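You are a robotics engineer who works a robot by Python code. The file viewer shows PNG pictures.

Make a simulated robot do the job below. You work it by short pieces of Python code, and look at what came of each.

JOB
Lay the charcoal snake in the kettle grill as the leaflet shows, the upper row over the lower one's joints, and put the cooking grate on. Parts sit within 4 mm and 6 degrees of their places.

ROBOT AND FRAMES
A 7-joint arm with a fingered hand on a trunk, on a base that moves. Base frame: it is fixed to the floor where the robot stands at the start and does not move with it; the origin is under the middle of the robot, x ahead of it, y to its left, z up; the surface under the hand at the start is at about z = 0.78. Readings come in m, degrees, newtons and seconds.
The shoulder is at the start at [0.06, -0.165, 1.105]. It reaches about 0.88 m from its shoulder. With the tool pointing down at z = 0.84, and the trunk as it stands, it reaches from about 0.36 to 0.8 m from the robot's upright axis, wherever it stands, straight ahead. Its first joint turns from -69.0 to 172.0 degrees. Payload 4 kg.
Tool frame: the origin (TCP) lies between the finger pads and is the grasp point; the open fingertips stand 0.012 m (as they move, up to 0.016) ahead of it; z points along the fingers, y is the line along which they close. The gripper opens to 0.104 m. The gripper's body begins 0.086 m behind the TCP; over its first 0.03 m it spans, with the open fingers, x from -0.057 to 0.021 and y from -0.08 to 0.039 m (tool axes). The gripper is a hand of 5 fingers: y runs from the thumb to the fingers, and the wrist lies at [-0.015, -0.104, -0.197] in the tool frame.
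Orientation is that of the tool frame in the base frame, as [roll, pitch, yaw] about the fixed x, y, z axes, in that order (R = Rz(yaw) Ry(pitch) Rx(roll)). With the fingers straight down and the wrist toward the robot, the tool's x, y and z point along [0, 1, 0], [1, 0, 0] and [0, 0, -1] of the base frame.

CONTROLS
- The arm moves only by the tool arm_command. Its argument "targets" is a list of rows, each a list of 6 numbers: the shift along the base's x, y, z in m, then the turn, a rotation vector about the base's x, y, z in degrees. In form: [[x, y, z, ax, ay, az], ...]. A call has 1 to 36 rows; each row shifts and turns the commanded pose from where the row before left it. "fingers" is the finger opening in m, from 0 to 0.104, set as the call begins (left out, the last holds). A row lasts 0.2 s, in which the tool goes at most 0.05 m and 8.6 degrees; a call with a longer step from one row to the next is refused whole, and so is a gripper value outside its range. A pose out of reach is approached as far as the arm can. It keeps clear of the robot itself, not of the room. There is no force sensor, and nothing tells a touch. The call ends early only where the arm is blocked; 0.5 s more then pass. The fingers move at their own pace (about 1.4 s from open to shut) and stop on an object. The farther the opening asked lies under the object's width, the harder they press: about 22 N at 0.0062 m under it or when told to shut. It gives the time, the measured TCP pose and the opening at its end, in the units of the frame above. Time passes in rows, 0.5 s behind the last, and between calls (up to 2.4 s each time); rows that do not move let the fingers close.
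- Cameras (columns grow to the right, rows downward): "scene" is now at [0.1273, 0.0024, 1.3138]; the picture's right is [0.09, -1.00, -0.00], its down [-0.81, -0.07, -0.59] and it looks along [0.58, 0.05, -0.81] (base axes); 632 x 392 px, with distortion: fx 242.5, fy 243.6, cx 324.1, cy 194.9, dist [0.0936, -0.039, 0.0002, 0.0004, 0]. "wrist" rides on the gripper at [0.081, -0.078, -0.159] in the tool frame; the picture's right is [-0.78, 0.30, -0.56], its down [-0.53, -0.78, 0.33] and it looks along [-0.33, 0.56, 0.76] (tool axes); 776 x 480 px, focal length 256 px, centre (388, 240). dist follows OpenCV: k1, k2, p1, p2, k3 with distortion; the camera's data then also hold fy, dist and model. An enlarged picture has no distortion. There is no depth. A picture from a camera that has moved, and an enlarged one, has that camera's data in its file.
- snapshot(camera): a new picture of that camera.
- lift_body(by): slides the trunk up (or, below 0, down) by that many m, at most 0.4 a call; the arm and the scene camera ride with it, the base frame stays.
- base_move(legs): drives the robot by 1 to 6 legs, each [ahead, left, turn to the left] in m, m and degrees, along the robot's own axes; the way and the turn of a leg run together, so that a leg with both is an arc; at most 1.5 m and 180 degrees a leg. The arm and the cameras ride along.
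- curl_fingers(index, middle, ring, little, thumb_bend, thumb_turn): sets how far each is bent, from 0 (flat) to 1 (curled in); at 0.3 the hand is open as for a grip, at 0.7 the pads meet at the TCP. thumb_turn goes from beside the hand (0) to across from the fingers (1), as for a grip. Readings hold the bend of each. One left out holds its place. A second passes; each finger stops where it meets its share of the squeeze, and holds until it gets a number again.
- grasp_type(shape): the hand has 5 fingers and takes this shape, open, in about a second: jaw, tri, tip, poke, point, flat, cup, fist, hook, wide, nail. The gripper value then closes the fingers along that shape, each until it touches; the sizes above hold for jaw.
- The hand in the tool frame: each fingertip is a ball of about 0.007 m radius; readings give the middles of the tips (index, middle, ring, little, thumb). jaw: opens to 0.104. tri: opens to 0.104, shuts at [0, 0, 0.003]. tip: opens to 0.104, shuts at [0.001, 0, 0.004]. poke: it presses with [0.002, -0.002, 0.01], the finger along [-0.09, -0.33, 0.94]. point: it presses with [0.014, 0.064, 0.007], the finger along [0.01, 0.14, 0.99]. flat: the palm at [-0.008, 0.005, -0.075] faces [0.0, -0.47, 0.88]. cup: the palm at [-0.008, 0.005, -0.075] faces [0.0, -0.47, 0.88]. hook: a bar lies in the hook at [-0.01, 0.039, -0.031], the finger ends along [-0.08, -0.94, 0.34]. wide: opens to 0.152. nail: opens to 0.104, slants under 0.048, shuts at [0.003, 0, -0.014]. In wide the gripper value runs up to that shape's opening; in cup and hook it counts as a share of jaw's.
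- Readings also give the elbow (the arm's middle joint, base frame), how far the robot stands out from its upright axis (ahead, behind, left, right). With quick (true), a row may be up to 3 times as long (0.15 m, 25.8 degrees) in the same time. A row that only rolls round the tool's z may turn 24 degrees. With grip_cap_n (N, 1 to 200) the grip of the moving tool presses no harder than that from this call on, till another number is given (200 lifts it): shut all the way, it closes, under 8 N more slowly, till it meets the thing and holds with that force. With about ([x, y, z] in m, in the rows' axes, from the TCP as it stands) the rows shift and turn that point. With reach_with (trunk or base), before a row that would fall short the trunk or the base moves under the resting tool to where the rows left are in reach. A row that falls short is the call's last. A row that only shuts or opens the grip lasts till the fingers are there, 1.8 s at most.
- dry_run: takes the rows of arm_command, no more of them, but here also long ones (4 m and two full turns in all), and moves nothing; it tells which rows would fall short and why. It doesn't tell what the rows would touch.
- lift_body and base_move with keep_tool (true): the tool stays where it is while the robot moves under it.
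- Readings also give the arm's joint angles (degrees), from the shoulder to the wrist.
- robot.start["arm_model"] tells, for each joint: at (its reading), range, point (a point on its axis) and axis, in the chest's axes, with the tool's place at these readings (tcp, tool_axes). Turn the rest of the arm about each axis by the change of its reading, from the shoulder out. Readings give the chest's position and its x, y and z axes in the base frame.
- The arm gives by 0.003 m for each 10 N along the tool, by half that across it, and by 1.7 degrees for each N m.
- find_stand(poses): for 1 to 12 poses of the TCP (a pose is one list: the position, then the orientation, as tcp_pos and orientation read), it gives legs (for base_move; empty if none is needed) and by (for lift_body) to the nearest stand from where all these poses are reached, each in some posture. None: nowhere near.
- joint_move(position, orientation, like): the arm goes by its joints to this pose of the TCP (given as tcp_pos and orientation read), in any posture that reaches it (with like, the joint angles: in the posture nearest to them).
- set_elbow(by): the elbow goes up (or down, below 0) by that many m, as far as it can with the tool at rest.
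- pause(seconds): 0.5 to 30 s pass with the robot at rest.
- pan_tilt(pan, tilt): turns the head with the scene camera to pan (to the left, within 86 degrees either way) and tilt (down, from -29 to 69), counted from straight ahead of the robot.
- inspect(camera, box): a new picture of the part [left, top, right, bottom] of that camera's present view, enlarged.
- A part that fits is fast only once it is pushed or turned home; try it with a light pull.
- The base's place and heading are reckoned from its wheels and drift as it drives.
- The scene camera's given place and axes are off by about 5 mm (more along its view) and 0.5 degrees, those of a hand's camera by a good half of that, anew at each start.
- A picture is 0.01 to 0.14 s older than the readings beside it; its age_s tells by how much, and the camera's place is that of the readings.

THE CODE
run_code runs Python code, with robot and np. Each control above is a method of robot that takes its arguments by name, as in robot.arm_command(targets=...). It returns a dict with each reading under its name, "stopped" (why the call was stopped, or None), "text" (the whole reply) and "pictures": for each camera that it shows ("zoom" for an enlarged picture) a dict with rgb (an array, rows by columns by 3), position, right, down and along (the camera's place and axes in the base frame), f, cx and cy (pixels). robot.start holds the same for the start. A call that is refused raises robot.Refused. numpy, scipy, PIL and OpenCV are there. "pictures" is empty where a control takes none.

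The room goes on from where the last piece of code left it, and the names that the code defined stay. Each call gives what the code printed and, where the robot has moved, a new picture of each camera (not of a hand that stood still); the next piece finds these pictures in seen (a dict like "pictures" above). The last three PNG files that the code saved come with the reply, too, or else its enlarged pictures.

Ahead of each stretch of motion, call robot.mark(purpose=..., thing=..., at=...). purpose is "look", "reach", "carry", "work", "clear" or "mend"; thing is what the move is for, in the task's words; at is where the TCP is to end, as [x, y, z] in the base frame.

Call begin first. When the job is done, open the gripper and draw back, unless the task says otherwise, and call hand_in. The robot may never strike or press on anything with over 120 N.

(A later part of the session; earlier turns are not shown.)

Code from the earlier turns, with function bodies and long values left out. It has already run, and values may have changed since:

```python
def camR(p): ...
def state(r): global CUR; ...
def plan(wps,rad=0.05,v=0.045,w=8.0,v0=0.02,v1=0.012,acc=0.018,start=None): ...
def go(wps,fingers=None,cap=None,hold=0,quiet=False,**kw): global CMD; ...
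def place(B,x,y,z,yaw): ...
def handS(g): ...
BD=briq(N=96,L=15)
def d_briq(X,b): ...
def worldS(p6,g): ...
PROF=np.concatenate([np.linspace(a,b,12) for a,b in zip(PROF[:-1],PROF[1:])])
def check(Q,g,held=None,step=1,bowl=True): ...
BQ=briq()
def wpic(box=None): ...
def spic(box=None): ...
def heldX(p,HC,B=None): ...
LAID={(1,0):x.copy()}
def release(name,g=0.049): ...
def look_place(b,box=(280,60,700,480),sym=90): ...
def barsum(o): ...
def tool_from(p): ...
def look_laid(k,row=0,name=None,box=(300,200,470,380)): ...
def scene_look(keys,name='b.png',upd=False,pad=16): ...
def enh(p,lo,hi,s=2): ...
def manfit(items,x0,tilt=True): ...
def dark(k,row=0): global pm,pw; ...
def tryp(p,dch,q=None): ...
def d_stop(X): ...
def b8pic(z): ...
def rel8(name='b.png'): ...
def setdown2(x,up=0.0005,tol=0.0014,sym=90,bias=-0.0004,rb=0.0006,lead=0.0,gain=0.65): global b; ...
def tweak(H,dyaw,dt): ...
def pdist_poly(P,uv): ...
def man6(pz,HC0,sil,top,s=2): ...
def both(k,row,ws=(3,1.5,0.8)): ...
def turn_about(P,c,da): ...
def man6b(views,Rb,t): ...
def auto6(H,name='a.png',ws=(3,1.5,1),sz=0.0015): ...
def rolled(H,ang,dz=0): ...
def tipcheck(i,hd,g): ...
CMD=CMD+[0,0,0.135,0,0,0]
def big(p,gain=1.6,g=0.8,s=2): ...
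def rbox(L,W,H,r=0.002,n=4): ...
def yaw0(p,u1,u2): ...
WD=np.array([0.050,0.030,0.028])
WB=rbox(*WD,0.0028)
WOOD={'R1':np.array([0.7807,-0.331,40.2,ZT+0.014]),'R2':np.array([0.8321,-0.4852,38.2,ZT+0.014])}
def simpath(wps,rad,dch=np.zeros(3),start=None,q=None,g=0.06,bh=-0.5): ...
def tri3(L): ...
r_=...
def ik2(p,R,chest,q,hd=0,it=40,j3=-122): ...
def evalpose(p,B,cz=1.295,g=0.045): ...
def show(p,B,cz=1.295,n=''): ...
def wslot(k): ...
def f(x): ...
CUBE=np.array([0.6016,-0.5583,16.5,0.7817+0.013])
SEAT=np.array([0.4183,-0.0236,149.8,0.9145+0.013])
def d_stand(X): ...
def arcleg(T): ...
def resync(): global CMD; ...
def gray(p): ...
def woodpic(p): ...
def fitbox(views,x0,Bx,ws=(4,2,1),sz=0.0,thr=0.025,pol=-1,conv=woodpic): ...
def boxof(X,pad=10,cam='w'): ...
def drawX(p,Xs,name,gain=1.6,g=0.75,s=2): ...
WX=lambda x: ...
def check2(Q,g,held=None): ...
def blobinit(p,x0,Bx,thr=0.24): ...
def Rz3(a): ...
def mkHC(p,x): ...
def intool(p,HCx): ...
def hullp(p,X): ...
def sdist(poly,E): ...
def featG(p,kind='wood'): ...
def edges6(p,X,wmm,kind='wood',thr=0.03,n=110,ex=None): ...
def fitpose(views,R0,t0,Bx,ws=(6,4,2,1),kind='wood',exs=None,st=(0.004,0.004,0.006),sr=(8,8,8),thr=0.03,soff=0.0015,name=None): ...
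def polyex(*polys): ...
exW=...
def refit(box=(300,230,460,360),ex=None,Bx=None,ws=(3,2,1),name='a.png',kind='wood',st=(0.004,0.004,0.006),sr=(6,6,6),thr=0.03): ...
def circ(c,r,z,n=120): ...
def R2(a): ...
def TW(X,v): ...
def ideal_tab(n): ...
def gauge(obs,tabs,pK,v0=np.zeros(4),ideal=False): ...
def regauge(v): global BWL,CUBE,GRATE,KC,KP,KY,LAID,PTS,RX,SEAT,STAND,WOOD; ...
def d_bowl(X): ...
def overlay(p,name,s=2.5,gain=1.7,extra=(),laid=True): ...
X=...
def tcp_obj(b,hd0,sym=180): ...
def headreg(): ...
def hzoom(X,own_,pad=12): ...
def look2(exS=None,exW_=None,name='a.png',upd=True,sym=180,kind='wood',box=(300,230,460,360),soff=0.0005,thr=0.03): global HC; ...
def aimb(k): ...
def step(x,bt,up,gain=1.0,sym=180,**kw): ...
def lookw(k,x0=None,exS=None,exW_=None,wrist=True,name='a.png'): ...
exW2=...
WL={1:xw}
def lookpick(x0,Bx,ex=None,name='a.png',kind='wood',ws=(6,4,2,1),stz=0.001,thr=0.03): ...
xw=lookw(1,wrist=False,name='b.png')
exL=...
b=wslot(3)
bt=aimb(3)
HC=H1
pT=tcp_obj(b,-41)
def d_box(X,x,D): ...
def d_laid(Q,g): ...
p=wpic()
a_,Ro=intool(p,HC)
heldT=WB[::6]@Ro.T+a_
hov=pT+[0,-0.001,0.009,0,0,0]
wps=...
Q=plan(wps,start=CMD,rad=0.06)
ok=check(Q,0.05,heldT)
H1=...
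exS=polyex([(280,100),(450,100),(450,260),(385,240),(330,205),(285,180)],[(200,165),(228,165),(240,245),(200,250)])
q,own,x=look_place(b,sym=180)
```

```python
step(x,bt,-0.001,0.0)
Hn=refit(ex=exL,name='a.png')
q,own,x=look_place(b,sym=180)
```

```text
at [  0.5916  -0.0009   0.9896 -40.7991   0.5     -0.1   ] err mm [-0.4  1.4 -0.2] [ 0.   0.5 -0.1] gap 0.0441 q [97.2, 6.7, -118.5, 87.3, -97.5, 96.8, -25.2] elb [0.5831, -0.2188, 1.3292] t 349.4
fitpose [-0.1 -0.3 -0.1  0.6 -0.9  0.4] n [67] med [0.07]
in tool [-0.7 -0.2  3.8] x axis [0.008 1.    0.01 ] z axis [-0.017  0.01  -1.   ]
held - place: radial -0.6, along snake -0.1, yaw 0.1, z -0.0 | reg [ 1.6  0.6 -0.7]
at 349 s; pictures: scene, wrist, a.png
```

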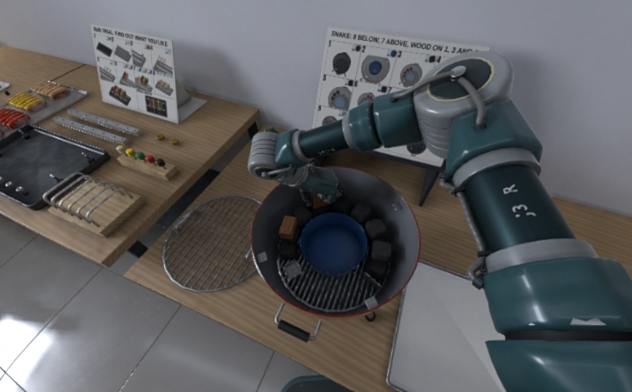

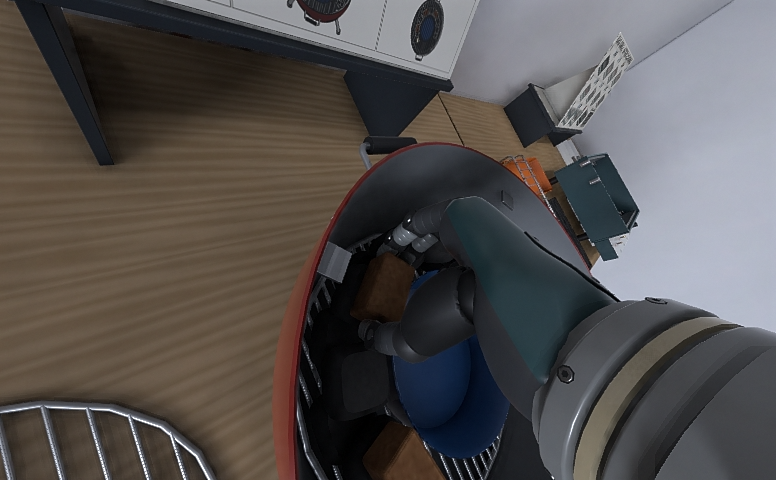

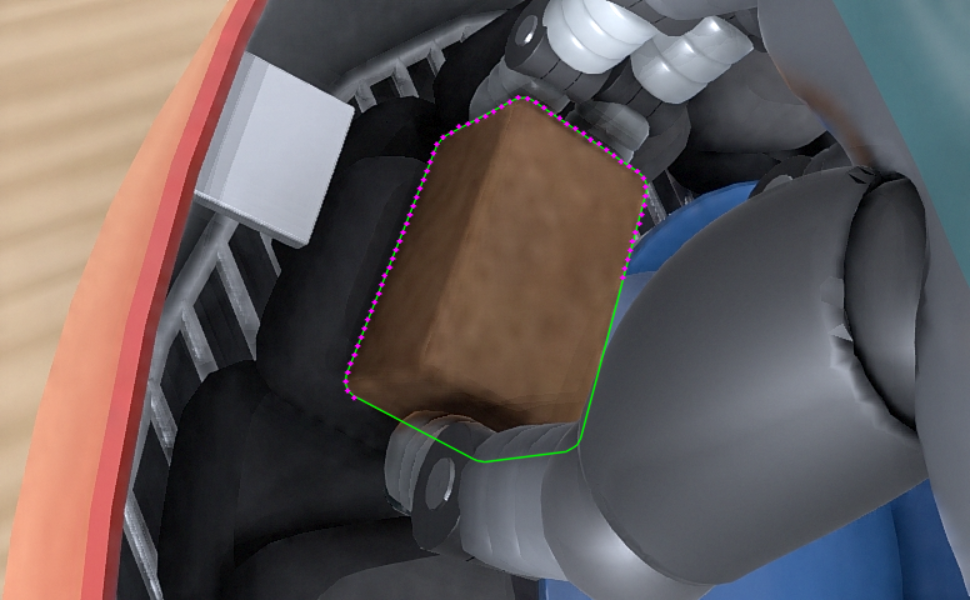

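```python
release('wood chunk on upper briquette 3',g=0.066)
exL2=polyex([(250,370),(300,330),(400,330),(440,320),(450,290),(465,260),(510,210),(560,160),(776,100),(776,480),(250,480)])
exS=polyex([(280,100),(450,100),(450,260),(385,240),(330,215),(285,190)])
WL[3]=lookw(3,exS=exS,exW_=exL2); WL[1]=xw
```

```text
released 0.0672 [[0.0092, 0.0388, 0.0037], [-0.0085, 0.0396, 0.0044], [-0.0003, -0.0414, 0.0036]]
fitpose [-0.1 -0.9  0.1  0.4  0.6  0.1  0.  -0.5 -0.1] n [70, 63] med [0.08, 0.12]
wood 3 radial -0.7, along snake 0.6, yaw 0.1, z 0.1 tilt 0.7
at 351 s; pictures: scene, wrist, a.png
```

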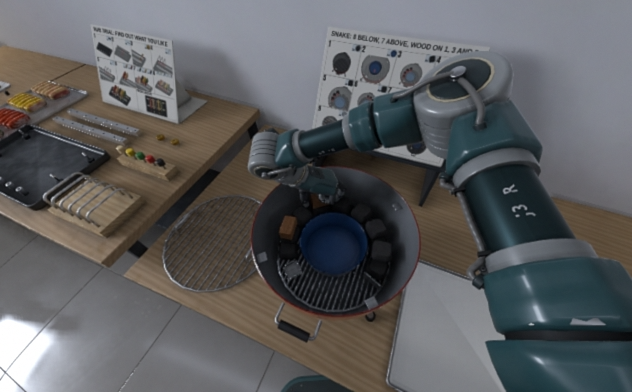

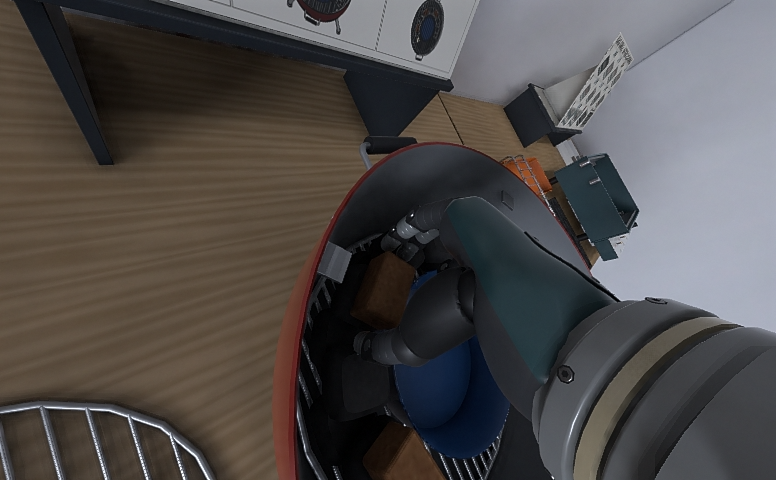

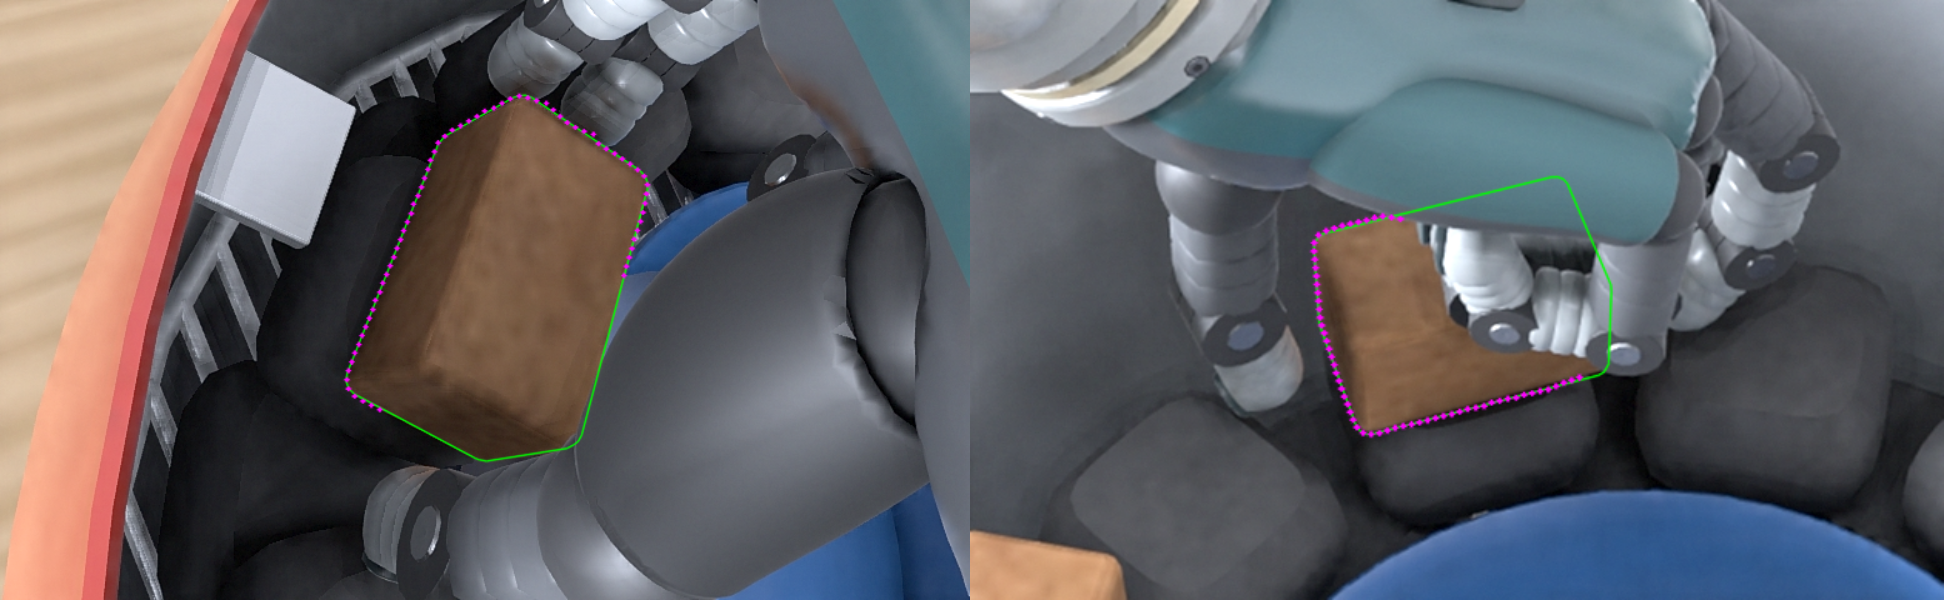

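```python
a=CMD.copy()
pR=np.r_[WOOD['R2'][:2],0.7965,-52.4,0,0]
wps=[a+[-0.0005,-0.0005,0.045,0,0,0],np.r_[0.61,-0.07,1.09,-43,0,0],np.r_[0.73,-0.33,1.10,-49,0,0],np.r_[pR[0]-0.01,pR[1]+0.015,0.97,-52,0,0],pR+[0,0,0.05,0,0,0]]
Q=plan(wps,start=CMD,rad=0.05); ok=check(Q,0.066,None); d_laid(Q[:6],0.066); print(np.round(Q[:4],4))
if ok:
    robot.mark(purpose='reach',thing='wood chunk for briquette 5',at=[float(v) for v in pR[:3]])
    r=go(wps,rad=0.05)
    xR=lookpick(WOOD['R2'],WB)
    WL[3]=lookw(3,wrist=False,name='b.png')
```

```text
rows 19 ik 0 hand 34 arm 110 held 1000 bowl 29 | every row is in reach | q [  77.   70. -120.   82. -131.   62.  -56.]
   laid wood 5 briq 6
[[  0.592   -0.0023   0.9898 -40.8455   0.       0.    ]
 [  0.5917  -0.0025   1.0108 -40.8455   0.       0.    ]
 [  0.5957  -0.0181   1.0449 -41.3357   0.       0.    ]
 [  0.6053  -0.0515   1.0731 -42.3888   0.       0.    ]]
at [  0.8252  -0.4934   0.8434 -52.1974   0.5     -0.3   ] err mm [ 0.   1.1 -3.1] [ 0.2  0.5 -0.3] gap 0.0672 q [84.9, 69.9, -128.5, 84.4, -129.8, 62.7, -53.8] elb [0.5725, -0.5791, 1.2602] t 355.1
fitpose [-0.4  1.1 -0.7  0.1 -0.1  0.1] n [110] med [0.05]
seen at [ 0.8248 -0.4934 37.7086  0.7913] tool [ 0.8248 -0.4919  0.8444]
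fitpose [ 0.3 -1.2  0.5 -0.7  1.1  0.3] n [110] med [0.09]
wood 3 radial -0.7, along snake 1.0, yaw 0.3, z 0.5 tilt 1.3
at 355 s; pictures: scene, wrist, a.png, b.png
```

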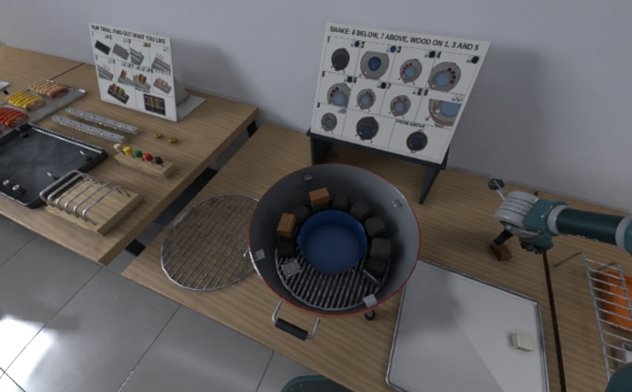

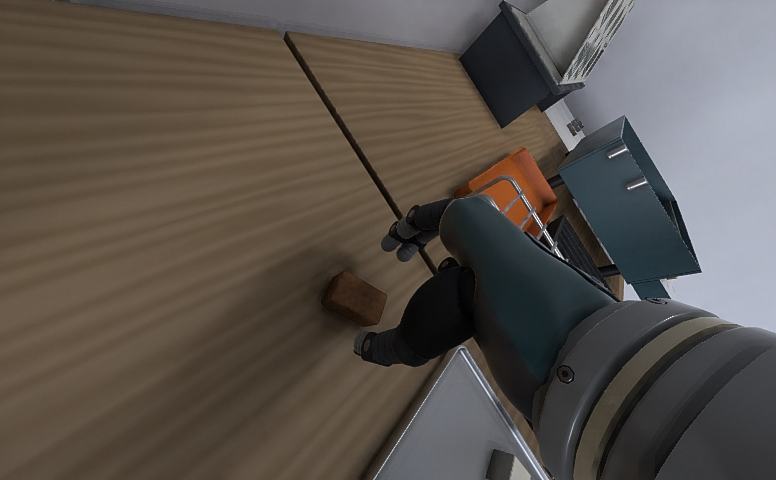

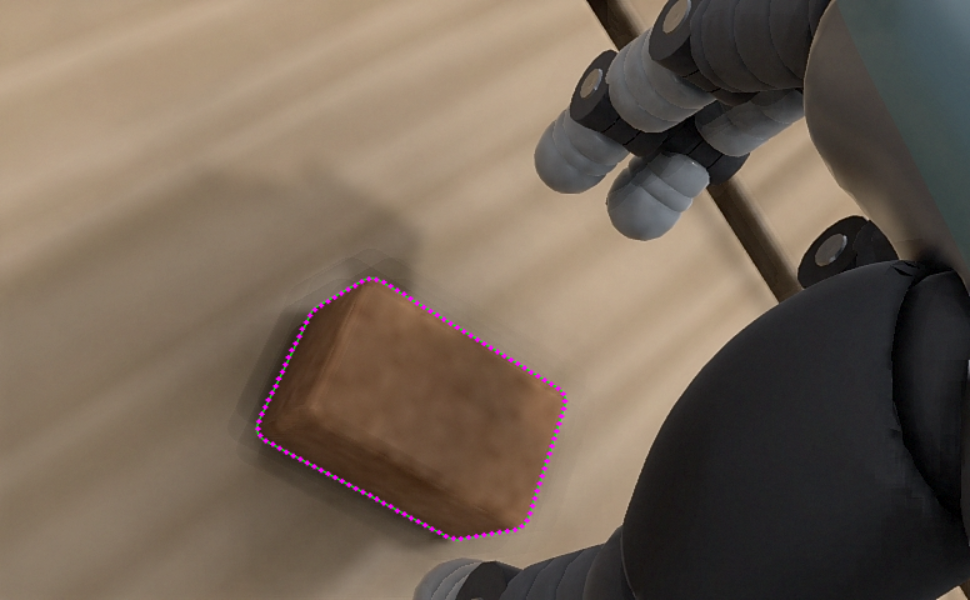

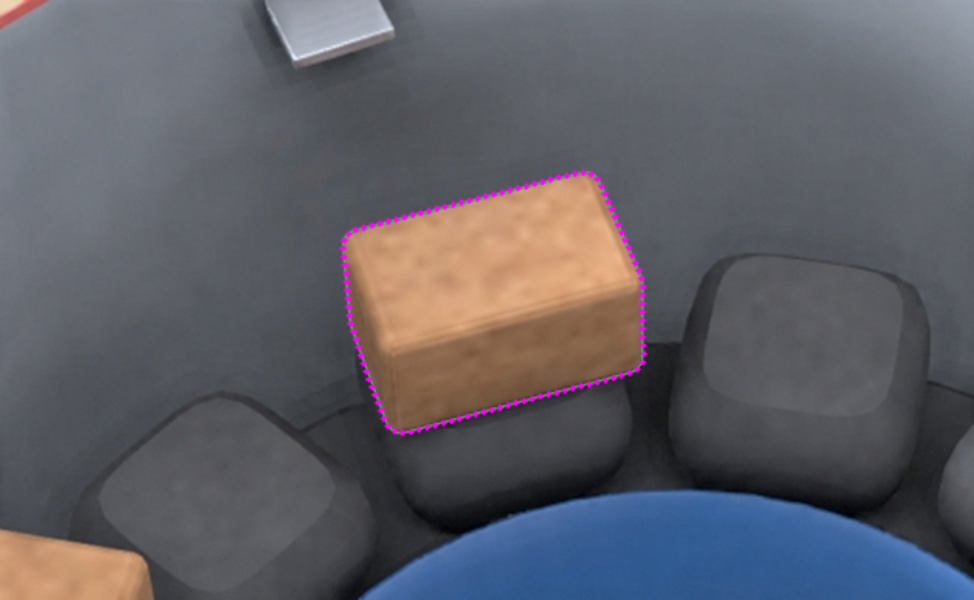

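```python
t=CMD.copy(); t[:2]+=xR[:2]-np.r_[0.8248,-0.4919]+[0.0005,0]; t[2]=0.7985
r=go([t],fingers=0.048,v=0.03,v1=0.012)
p=wpic((300,230,460,360))
R_,t_=fitpose([p],Rz3(xR[2]),xR[[0,1,3]],WB,ws=(4,2,1),exs=[exW2],name='b.png',st=(0.006,0.006,0.001),sr=(0.3,0.3,6))
HC=(camR(p)@R_,camR(p)@(t_-p['position'])); a_,Ro=intool(p,HC); print(a_*1e3)
if abs(a_[0])<0.004 and abs(a_[1])<0.004:
    r=state(robot.arm_command(targets=[[0]*6]*3,fingers=0.016,grip_cap_n=8))
    print(CUR['finger_gap'],CUR['fingertips'],CUR['bend'],CUR['clock'])
    HC=refit(ex=exW)
```

```text
at [  0.8261  -0.4934   0.7958 -52.1974   0.5     -0.3   ] err mm [ 0.4  2.6 -2.7] [ 0.2  0.5 -0.3] gap 0.05 q [77.3, 64.4, -128.5, 77.0, -129.5, 56.8, -50.0] elb [0.5867, -0.5487, 1.2398] t 356.2
fitpose [-1.2  0.8  0.3  0.1 -0.  -0.8] n [65] med [0.07]
[-1.5251 -0.9139  4.5566]
0.0245 [[0.0092, 0.0187, 0.0039], [-0.0088, 0.0182, 0.0045], [-0.0253, -0.0071, -0.0615], [-0.0362, -0.008, -0.0681], [0.0, -0.0223, 0.0034]] [0.61, 0.62, 1.0, 1.0, 0.59, 1.0] 357.9
fitpose [ 0.4 -0.7 -0.8  0.9 -0.3 -0.2] n [63] med [0.06]
in tool [-1.6 -0.1  5.4] x axis [ 1.     0.018 -0.021] z axis [-0.021  0.019 -1.   ]
at 358 s; pictures: scene, wrist, b.png, a.png
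```

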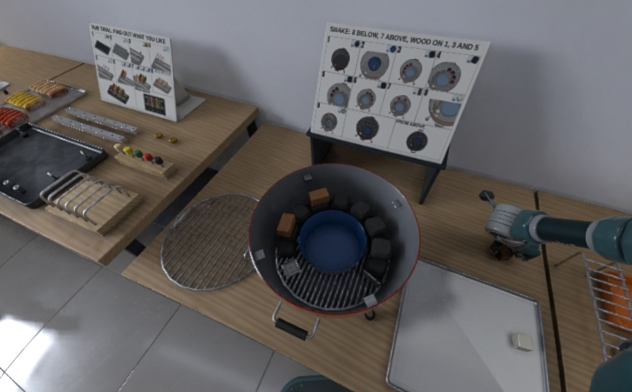

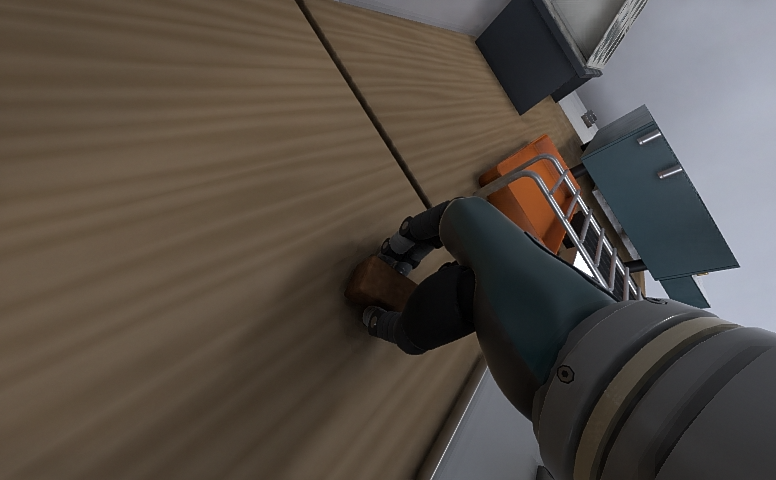

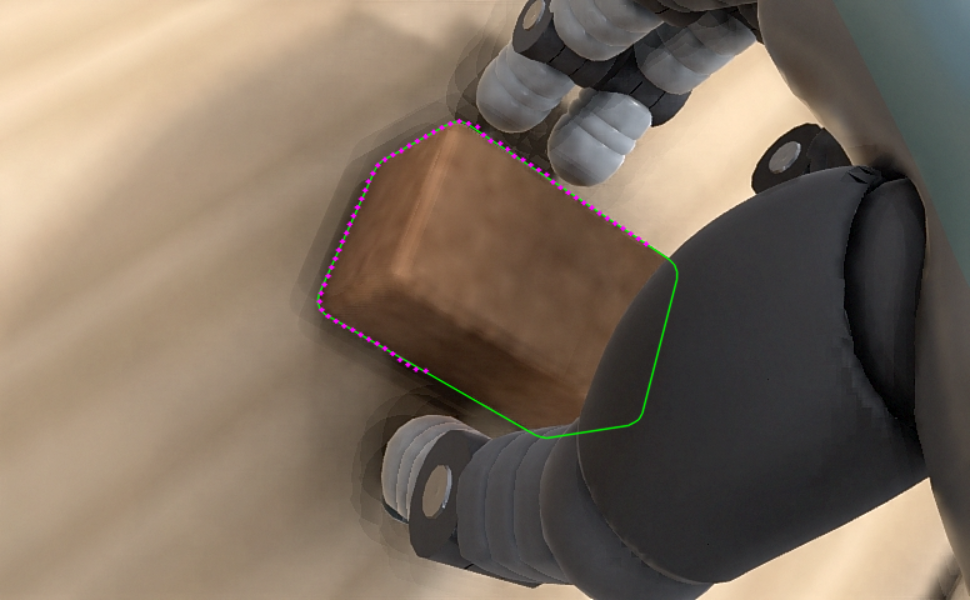

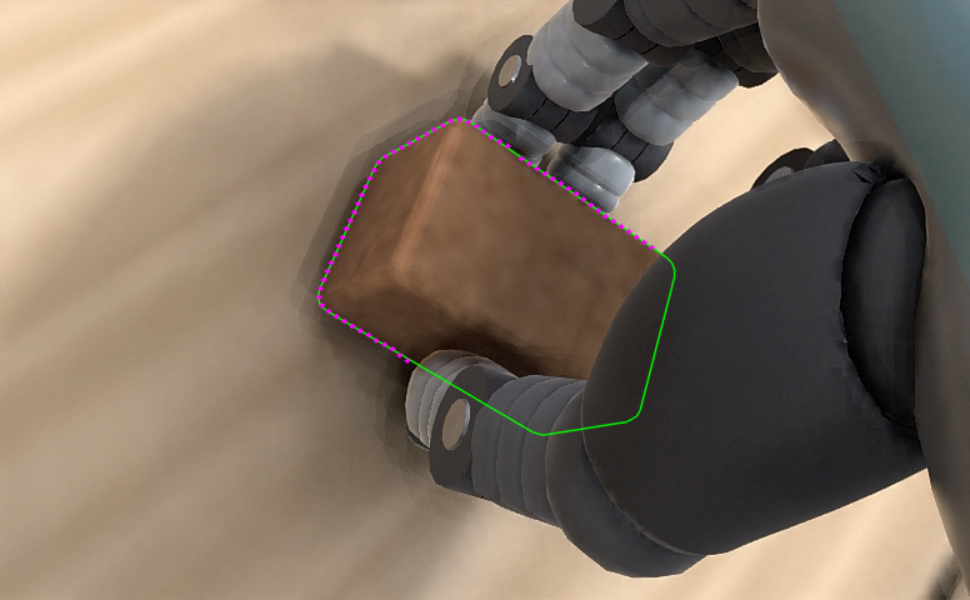

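```python
b=wslot(5); bt=aimb(5); pT=tcp_obj(b,-11); print(b,pT)
p=wpic(); a_,Ro=intool(p,HC); heldT=WB[::6]@Ro.T+a_
hov=pT+[-0.0008,-0.001,0.012,0,0,0]
a=CMD.copy()
wps=[a+[0,0,0.05,0,0,0],np.r_[0.79,-0.43,1.0,-42,0,0],np.r_[0.70,-0.27,1.115,-26,0,0],np.r_[0.625,-0.125,1.085,-13,0,0],hov+[-0.006,0,0.03,0,0,0],hov]
Q=plan(wps,start=CMD,rad=0.06,v0=0.006,v1=0.012); ok=check(Q,0.03,heldT); d_laid(Q,0.03); d_laid([pT],0.047); check([pT,pT],0.047,None); print(np.round(Q[:5],4))
if ok:
    robot.mark(purpose='carry',thing='wood chunk onto upper briquette 5',at=[float(v) for v in pT[:3]])
    r=go(wps,rad=0.06,v0=0.006,v1=0.012)
    H1=refit(ex=exW,ws=(6,4,2,1))
    HC=H1
    q,own,x=look_place(b,sym=180)
    qs,owns=headreg(); Xh=heldX(q,HC,WB); ph=hzoom(Xh,owns); overlay(ph,'b.png',s=2,extra=[Xh])
```

```text
[   0.6299   -0.1075 -100.9       0.9865] [ 0.6303 -0.1059  0.9919 -9.8869  0.      0.    ]
rows 18 ik 0 hand 22 arm 158 held 40 bowl 31 | every row is in reach | q [  94.   37. -110.  117. -125.   95.  -52.]
   laid wood 67 briq 20
   laid wood 63 briq 13
rows 1 ik 0 hand 19 arm 154 held 1000 bowl 18 | every row is in reach | q [  95.   36. -114.  116. -125.   92.  -50.]
[[  0.8257  -0.496    0.7985 -52.4      0.       0.    ]
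 [  0.8257  -0.496    0.8107 -52.4      0.       0.    ]
 [  0.8247  -0.494    0.8402 -52.0967   0.       0.    ]
 [  0.8178  -0.4814   0.8809 -50.1016   0.       0.    ]
 [  0.8087  -0.4645   0.9207 -47.4428   0.       0.    ]]
at [ 0.6306 -0.1067  1.0027 -9.8979  0.6    -0.2   ] err mm [ 1.1  0.2 -1.2] [-0.   0.6 -0.2] gap 0.0245 q [95.3, 36.1, -112.8, 117.1, -125.3, 94.2, -50.6] elb [0.6304, -0.3844, 1.3062] t 361.9
fitpose [-0.3  0.6  0.9  0.2  0.5  0.8] n [64] med [0.05]
in tool [-1.1 -0.5  4.5] x axis [ 1.     0.004 -0.023] z axis [-0.023  0.029 -0.999]
held - place: radial -0.5, along snake -1.1, yaw 0.8, z 10.0 | reg [0.2 0.8 0.2]
at 362 s; pictures: scene, wrist, a.png, b.png
```

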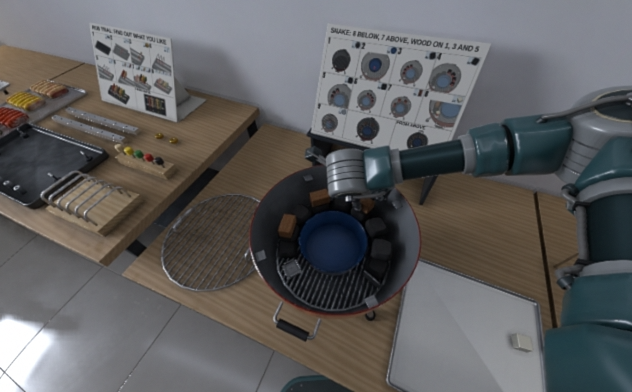

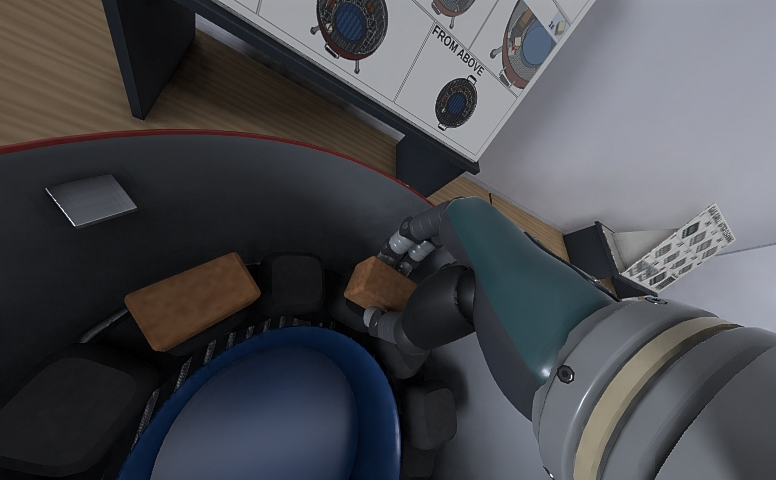

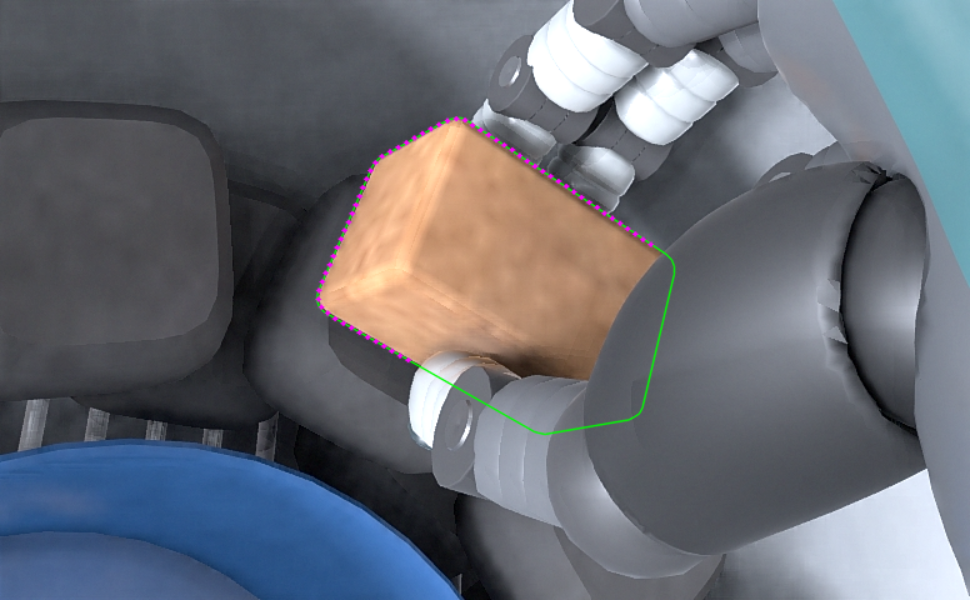

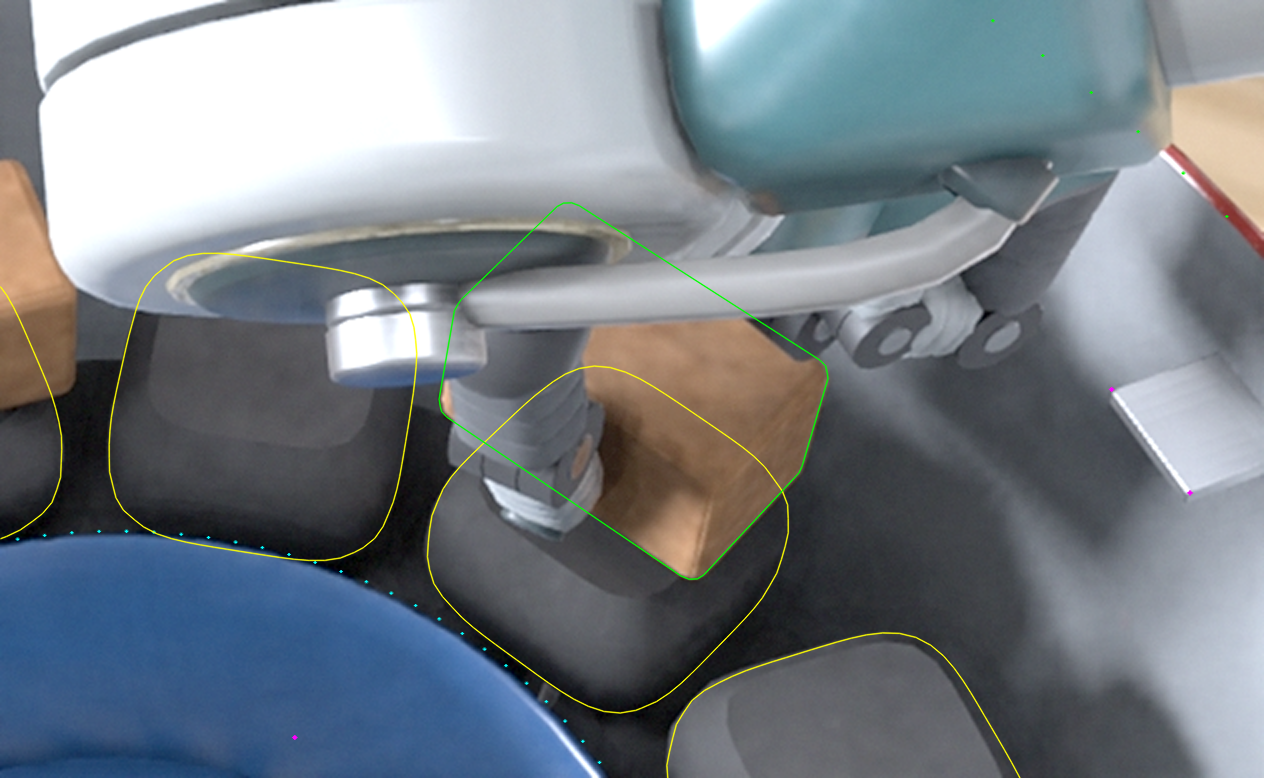

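```python
step(x,bt,0.003,0.8)
q,own,x=look_place(b,sym=180)
d=x-bt
step(x,bt,-0.001,0.6 if np.hypot(*d[:2])>0.001 else 0.0)
Hn=refit(ex=exW,name='a.png')
q,own,x=look_place(b,sym=180)
```

```text
at [  0.6312  -0.106    0.9947 -10.299    0.6     -0.1   ] err mm [ 1.4  1.8 -2.2] [ 0.3  0.6 -0.1] gap 0.0245 q [94.6, 35.8, -113.1, 116.7, -125.8, 94.1, -49.9] elb [0.632, -0.3816, 1.3048] t 362.9
held - place: radial -0.8, along snake -0.8, yaw 0.4, z 3.7 | reg [0.8 1.2 0.9]
at [  0.6286  -0.1055   0.9917 -10.7986   0.4     -0.2   ] err mm [-1.6  2.9 -0.5] [-0.   0.4 -0.2] gap 0.0245 q [93.9, 35.5, -113.2, 116.2, -126.1, 94.0, -49.3] elb [0.6323, -0.3806, 1.2995] t 363.5
fitpose [ 0.  -0.1  0.1 -1.2 -0.5 -0.2] n [64] med [0.03]
in tool [-1.1 -0.4  4.4] x axis [ 1.     0.006 -0.004] z axis [-0.004  0.016 -1.   ]
held - place: radial -1.0, along snake -1.6, yaw -0.1, z -0.9 | reg [0.8 1.3 0.8]
at 363 s; pictures: scene, wrist, a.png
```

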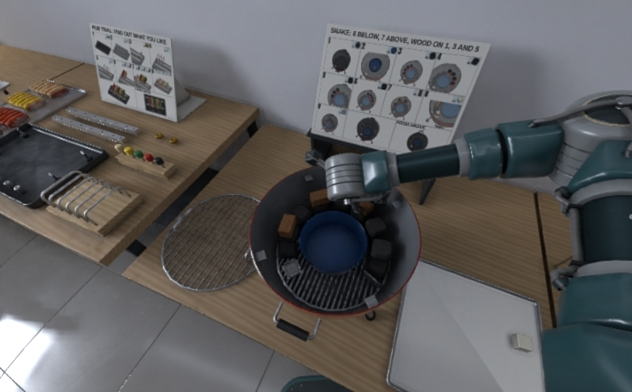

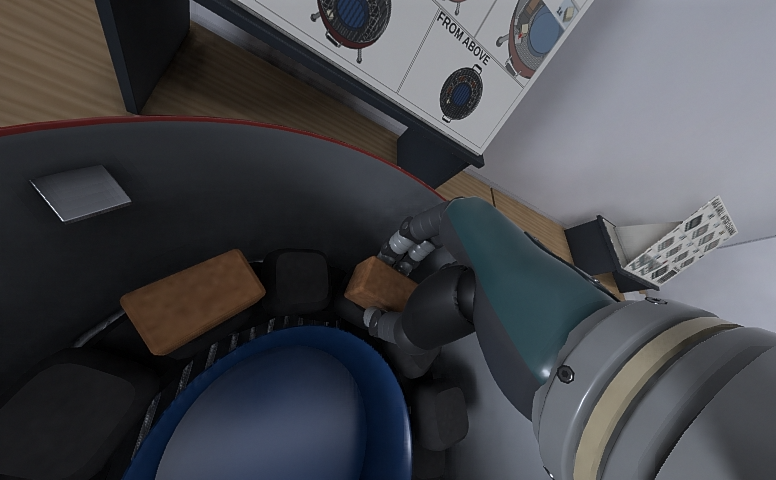

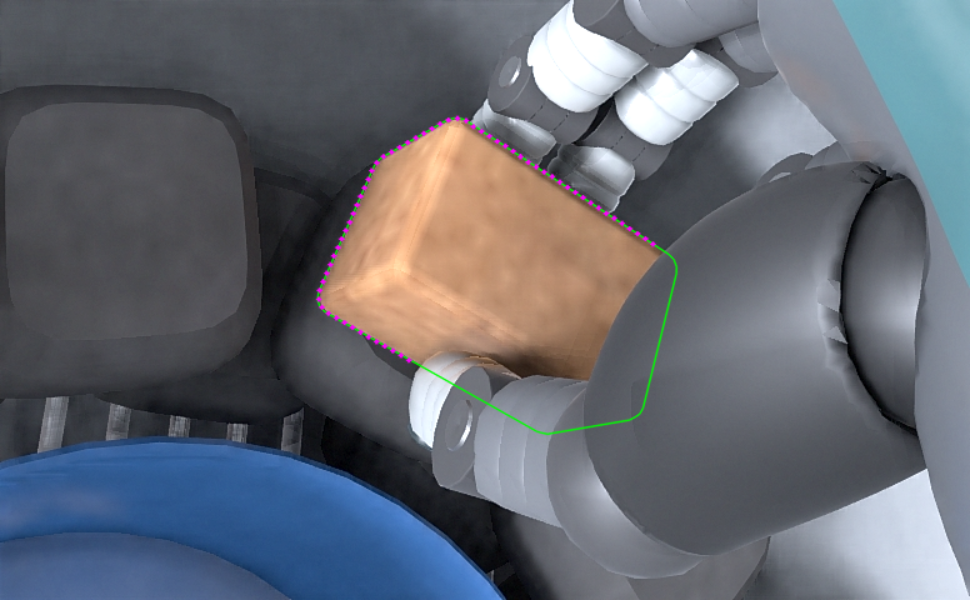

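```python
HC=Hn
exS=polyex([(150,50),(520,50),(520,180),(415,190),(375,175),(302,175),(305,265),(270,285),(222,245),(150,240)])
ph=look2(exS,exW,name='b.png')
q,own,x=look_place(b,sym=180)
if np.hypot(*(x-b)[:2])<0.0025:
    release('wood chunk on upper briquette 5',g=0.047)
    WL[5]=lookw(5,exS=exS,exW_=exW2)
```

```text
fitpose [ 0.1 -0.1 -0.3  0.2  0.3  0.  -0.2 -0.  -0.1] n [64, 34] med [0.04, 0.05]
in tool [-1.2 -0.3  4.6] [ 1.     0.006 -0.006] [-0.006  0.021 -1.   ]
held - place: radial -0.7, along snake -1.2, yaw -0.2, z -0.5 | reg [0.8 1.3 0.8]
released 0.0461 [[0.008, 0.0311, 0.0042], [-0.0089, 0.0294, 0.0038], [0.0002, -0.0317, 0.0027]]
fitpose [-0.5  1.2  0.1  0.2  0.6 -0.4 -0.2 -0.1 -0.2] n [67, 33] med [0.04, 0.03]
wood 5 radial -0.8, along snake -1.1, yaw -0.4, z 0.1 tilt 0.6
at 365 s; pictures: scene, wrist, b.png, a.png
```

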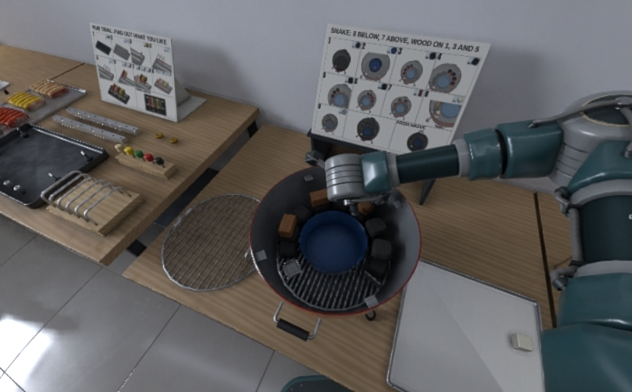

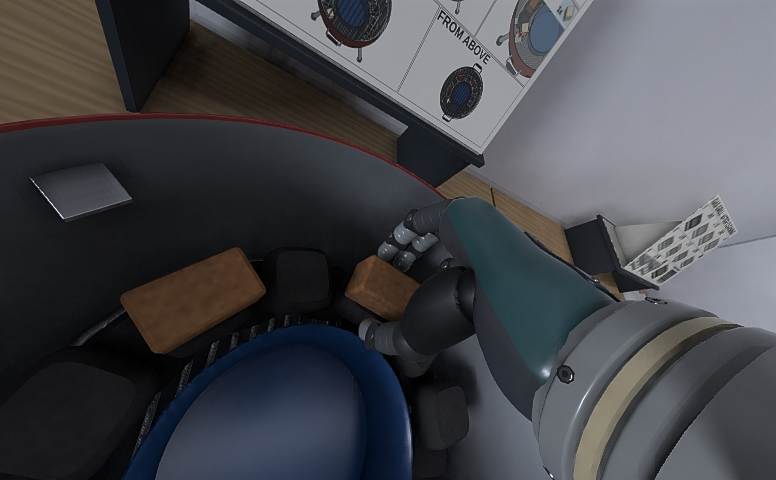

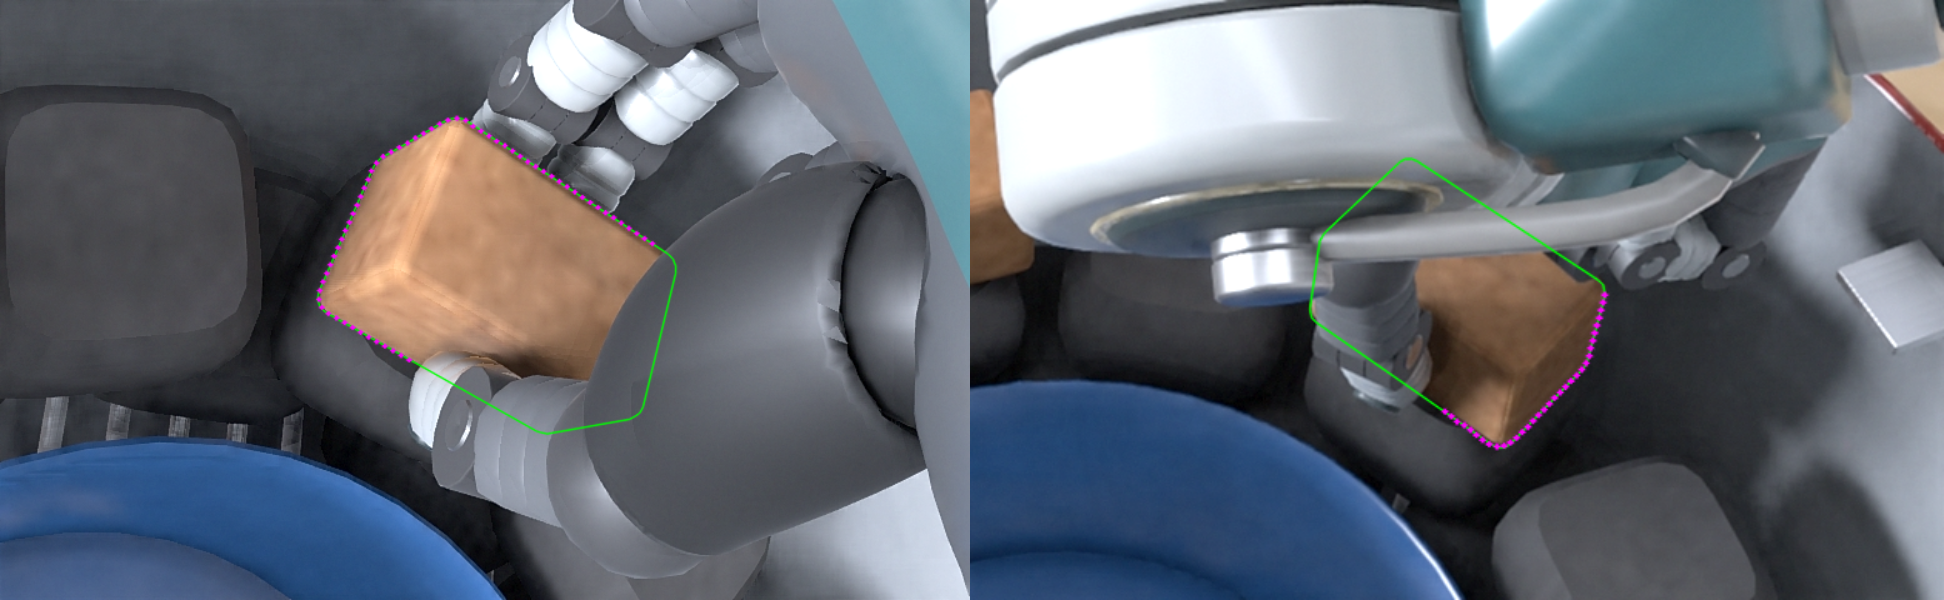

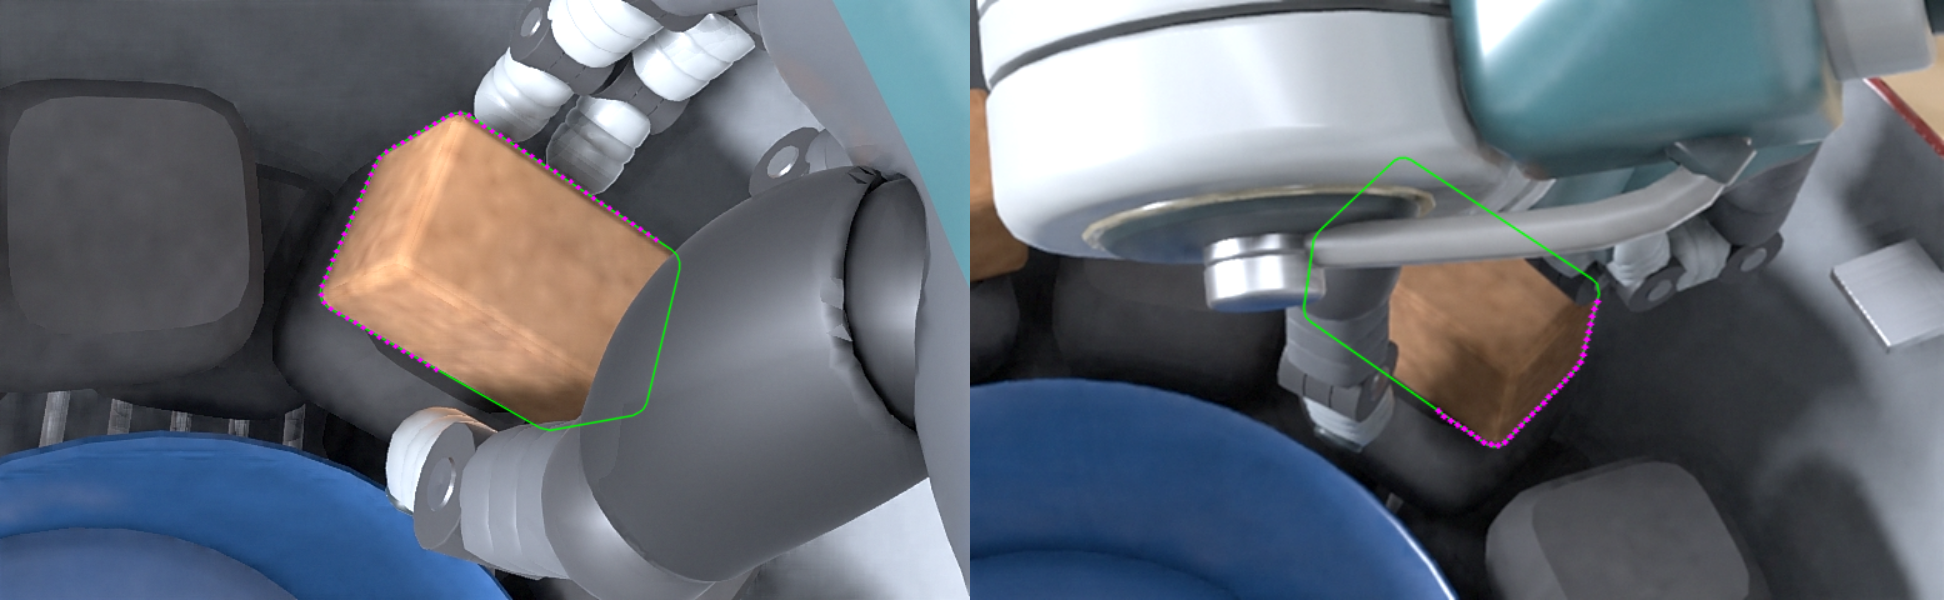

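```python
qs,owns=headreg()
CD=np.array([0.030,0.030,0.026]); CB=rbox(0.030,0.030,0.026,r=0.0015)
def CX(x): return place(CB,x[0],x[1],x[3],x[2])
ph=hzoom(np.r_[CX(SEAT),place(BQ,*LAID[(1,0)][[0,1,3,2]])],owns,pad=4)
overlay(ph,'a.png',s=2.5,extra=[place(BQ,*LAID[(1,0)][[0,1,3,2]])])
pc=spic(boxof(CX(CUBE),pad=10,cam='s')); overlay(pc,'b.png',s=2,gain=1.0,extra=[CX(CUBE)],laid=False)
print(SEAT,CUBE,BD,LAID[(1,0)])
X,r_=handS(0.03); print(np.c_[np.round(X*1e3),np.round(r_*1e3,1)].astype(float).tolist())
print(np.round(PROF[::6],4).tolist())
```

```text
[  0.4163  -0.0261 149.12     0.9275] [ 0.5932 -0.5629 15.82    0.7947] [[ 0.0179  0.     -0.015 ]
 [ 0.0179  0.0012 -0.015 ]
 [ 0.0179  0.0024 -0.015 ]
 ...
 [ 0.0179 -0.0036  0.015 ]
 [ 0.0179 -0.0024  0.015 ]
 [ 0.0179 -0.0012  0.015 ]] [  0.451    0.011  124.7454   0.9275]
Traceback (most recent call last):
  File "code212", line 8, in <module>
    X,r_=handS(0.03); print(np.c_[np.round(X*1e3),np.round(r_*1e3,1)].astype(float).tolist())
    ^^^^
ValueError: too many values to unpack (expected 2)
at 365 s; pictures: a.png, b.png
```

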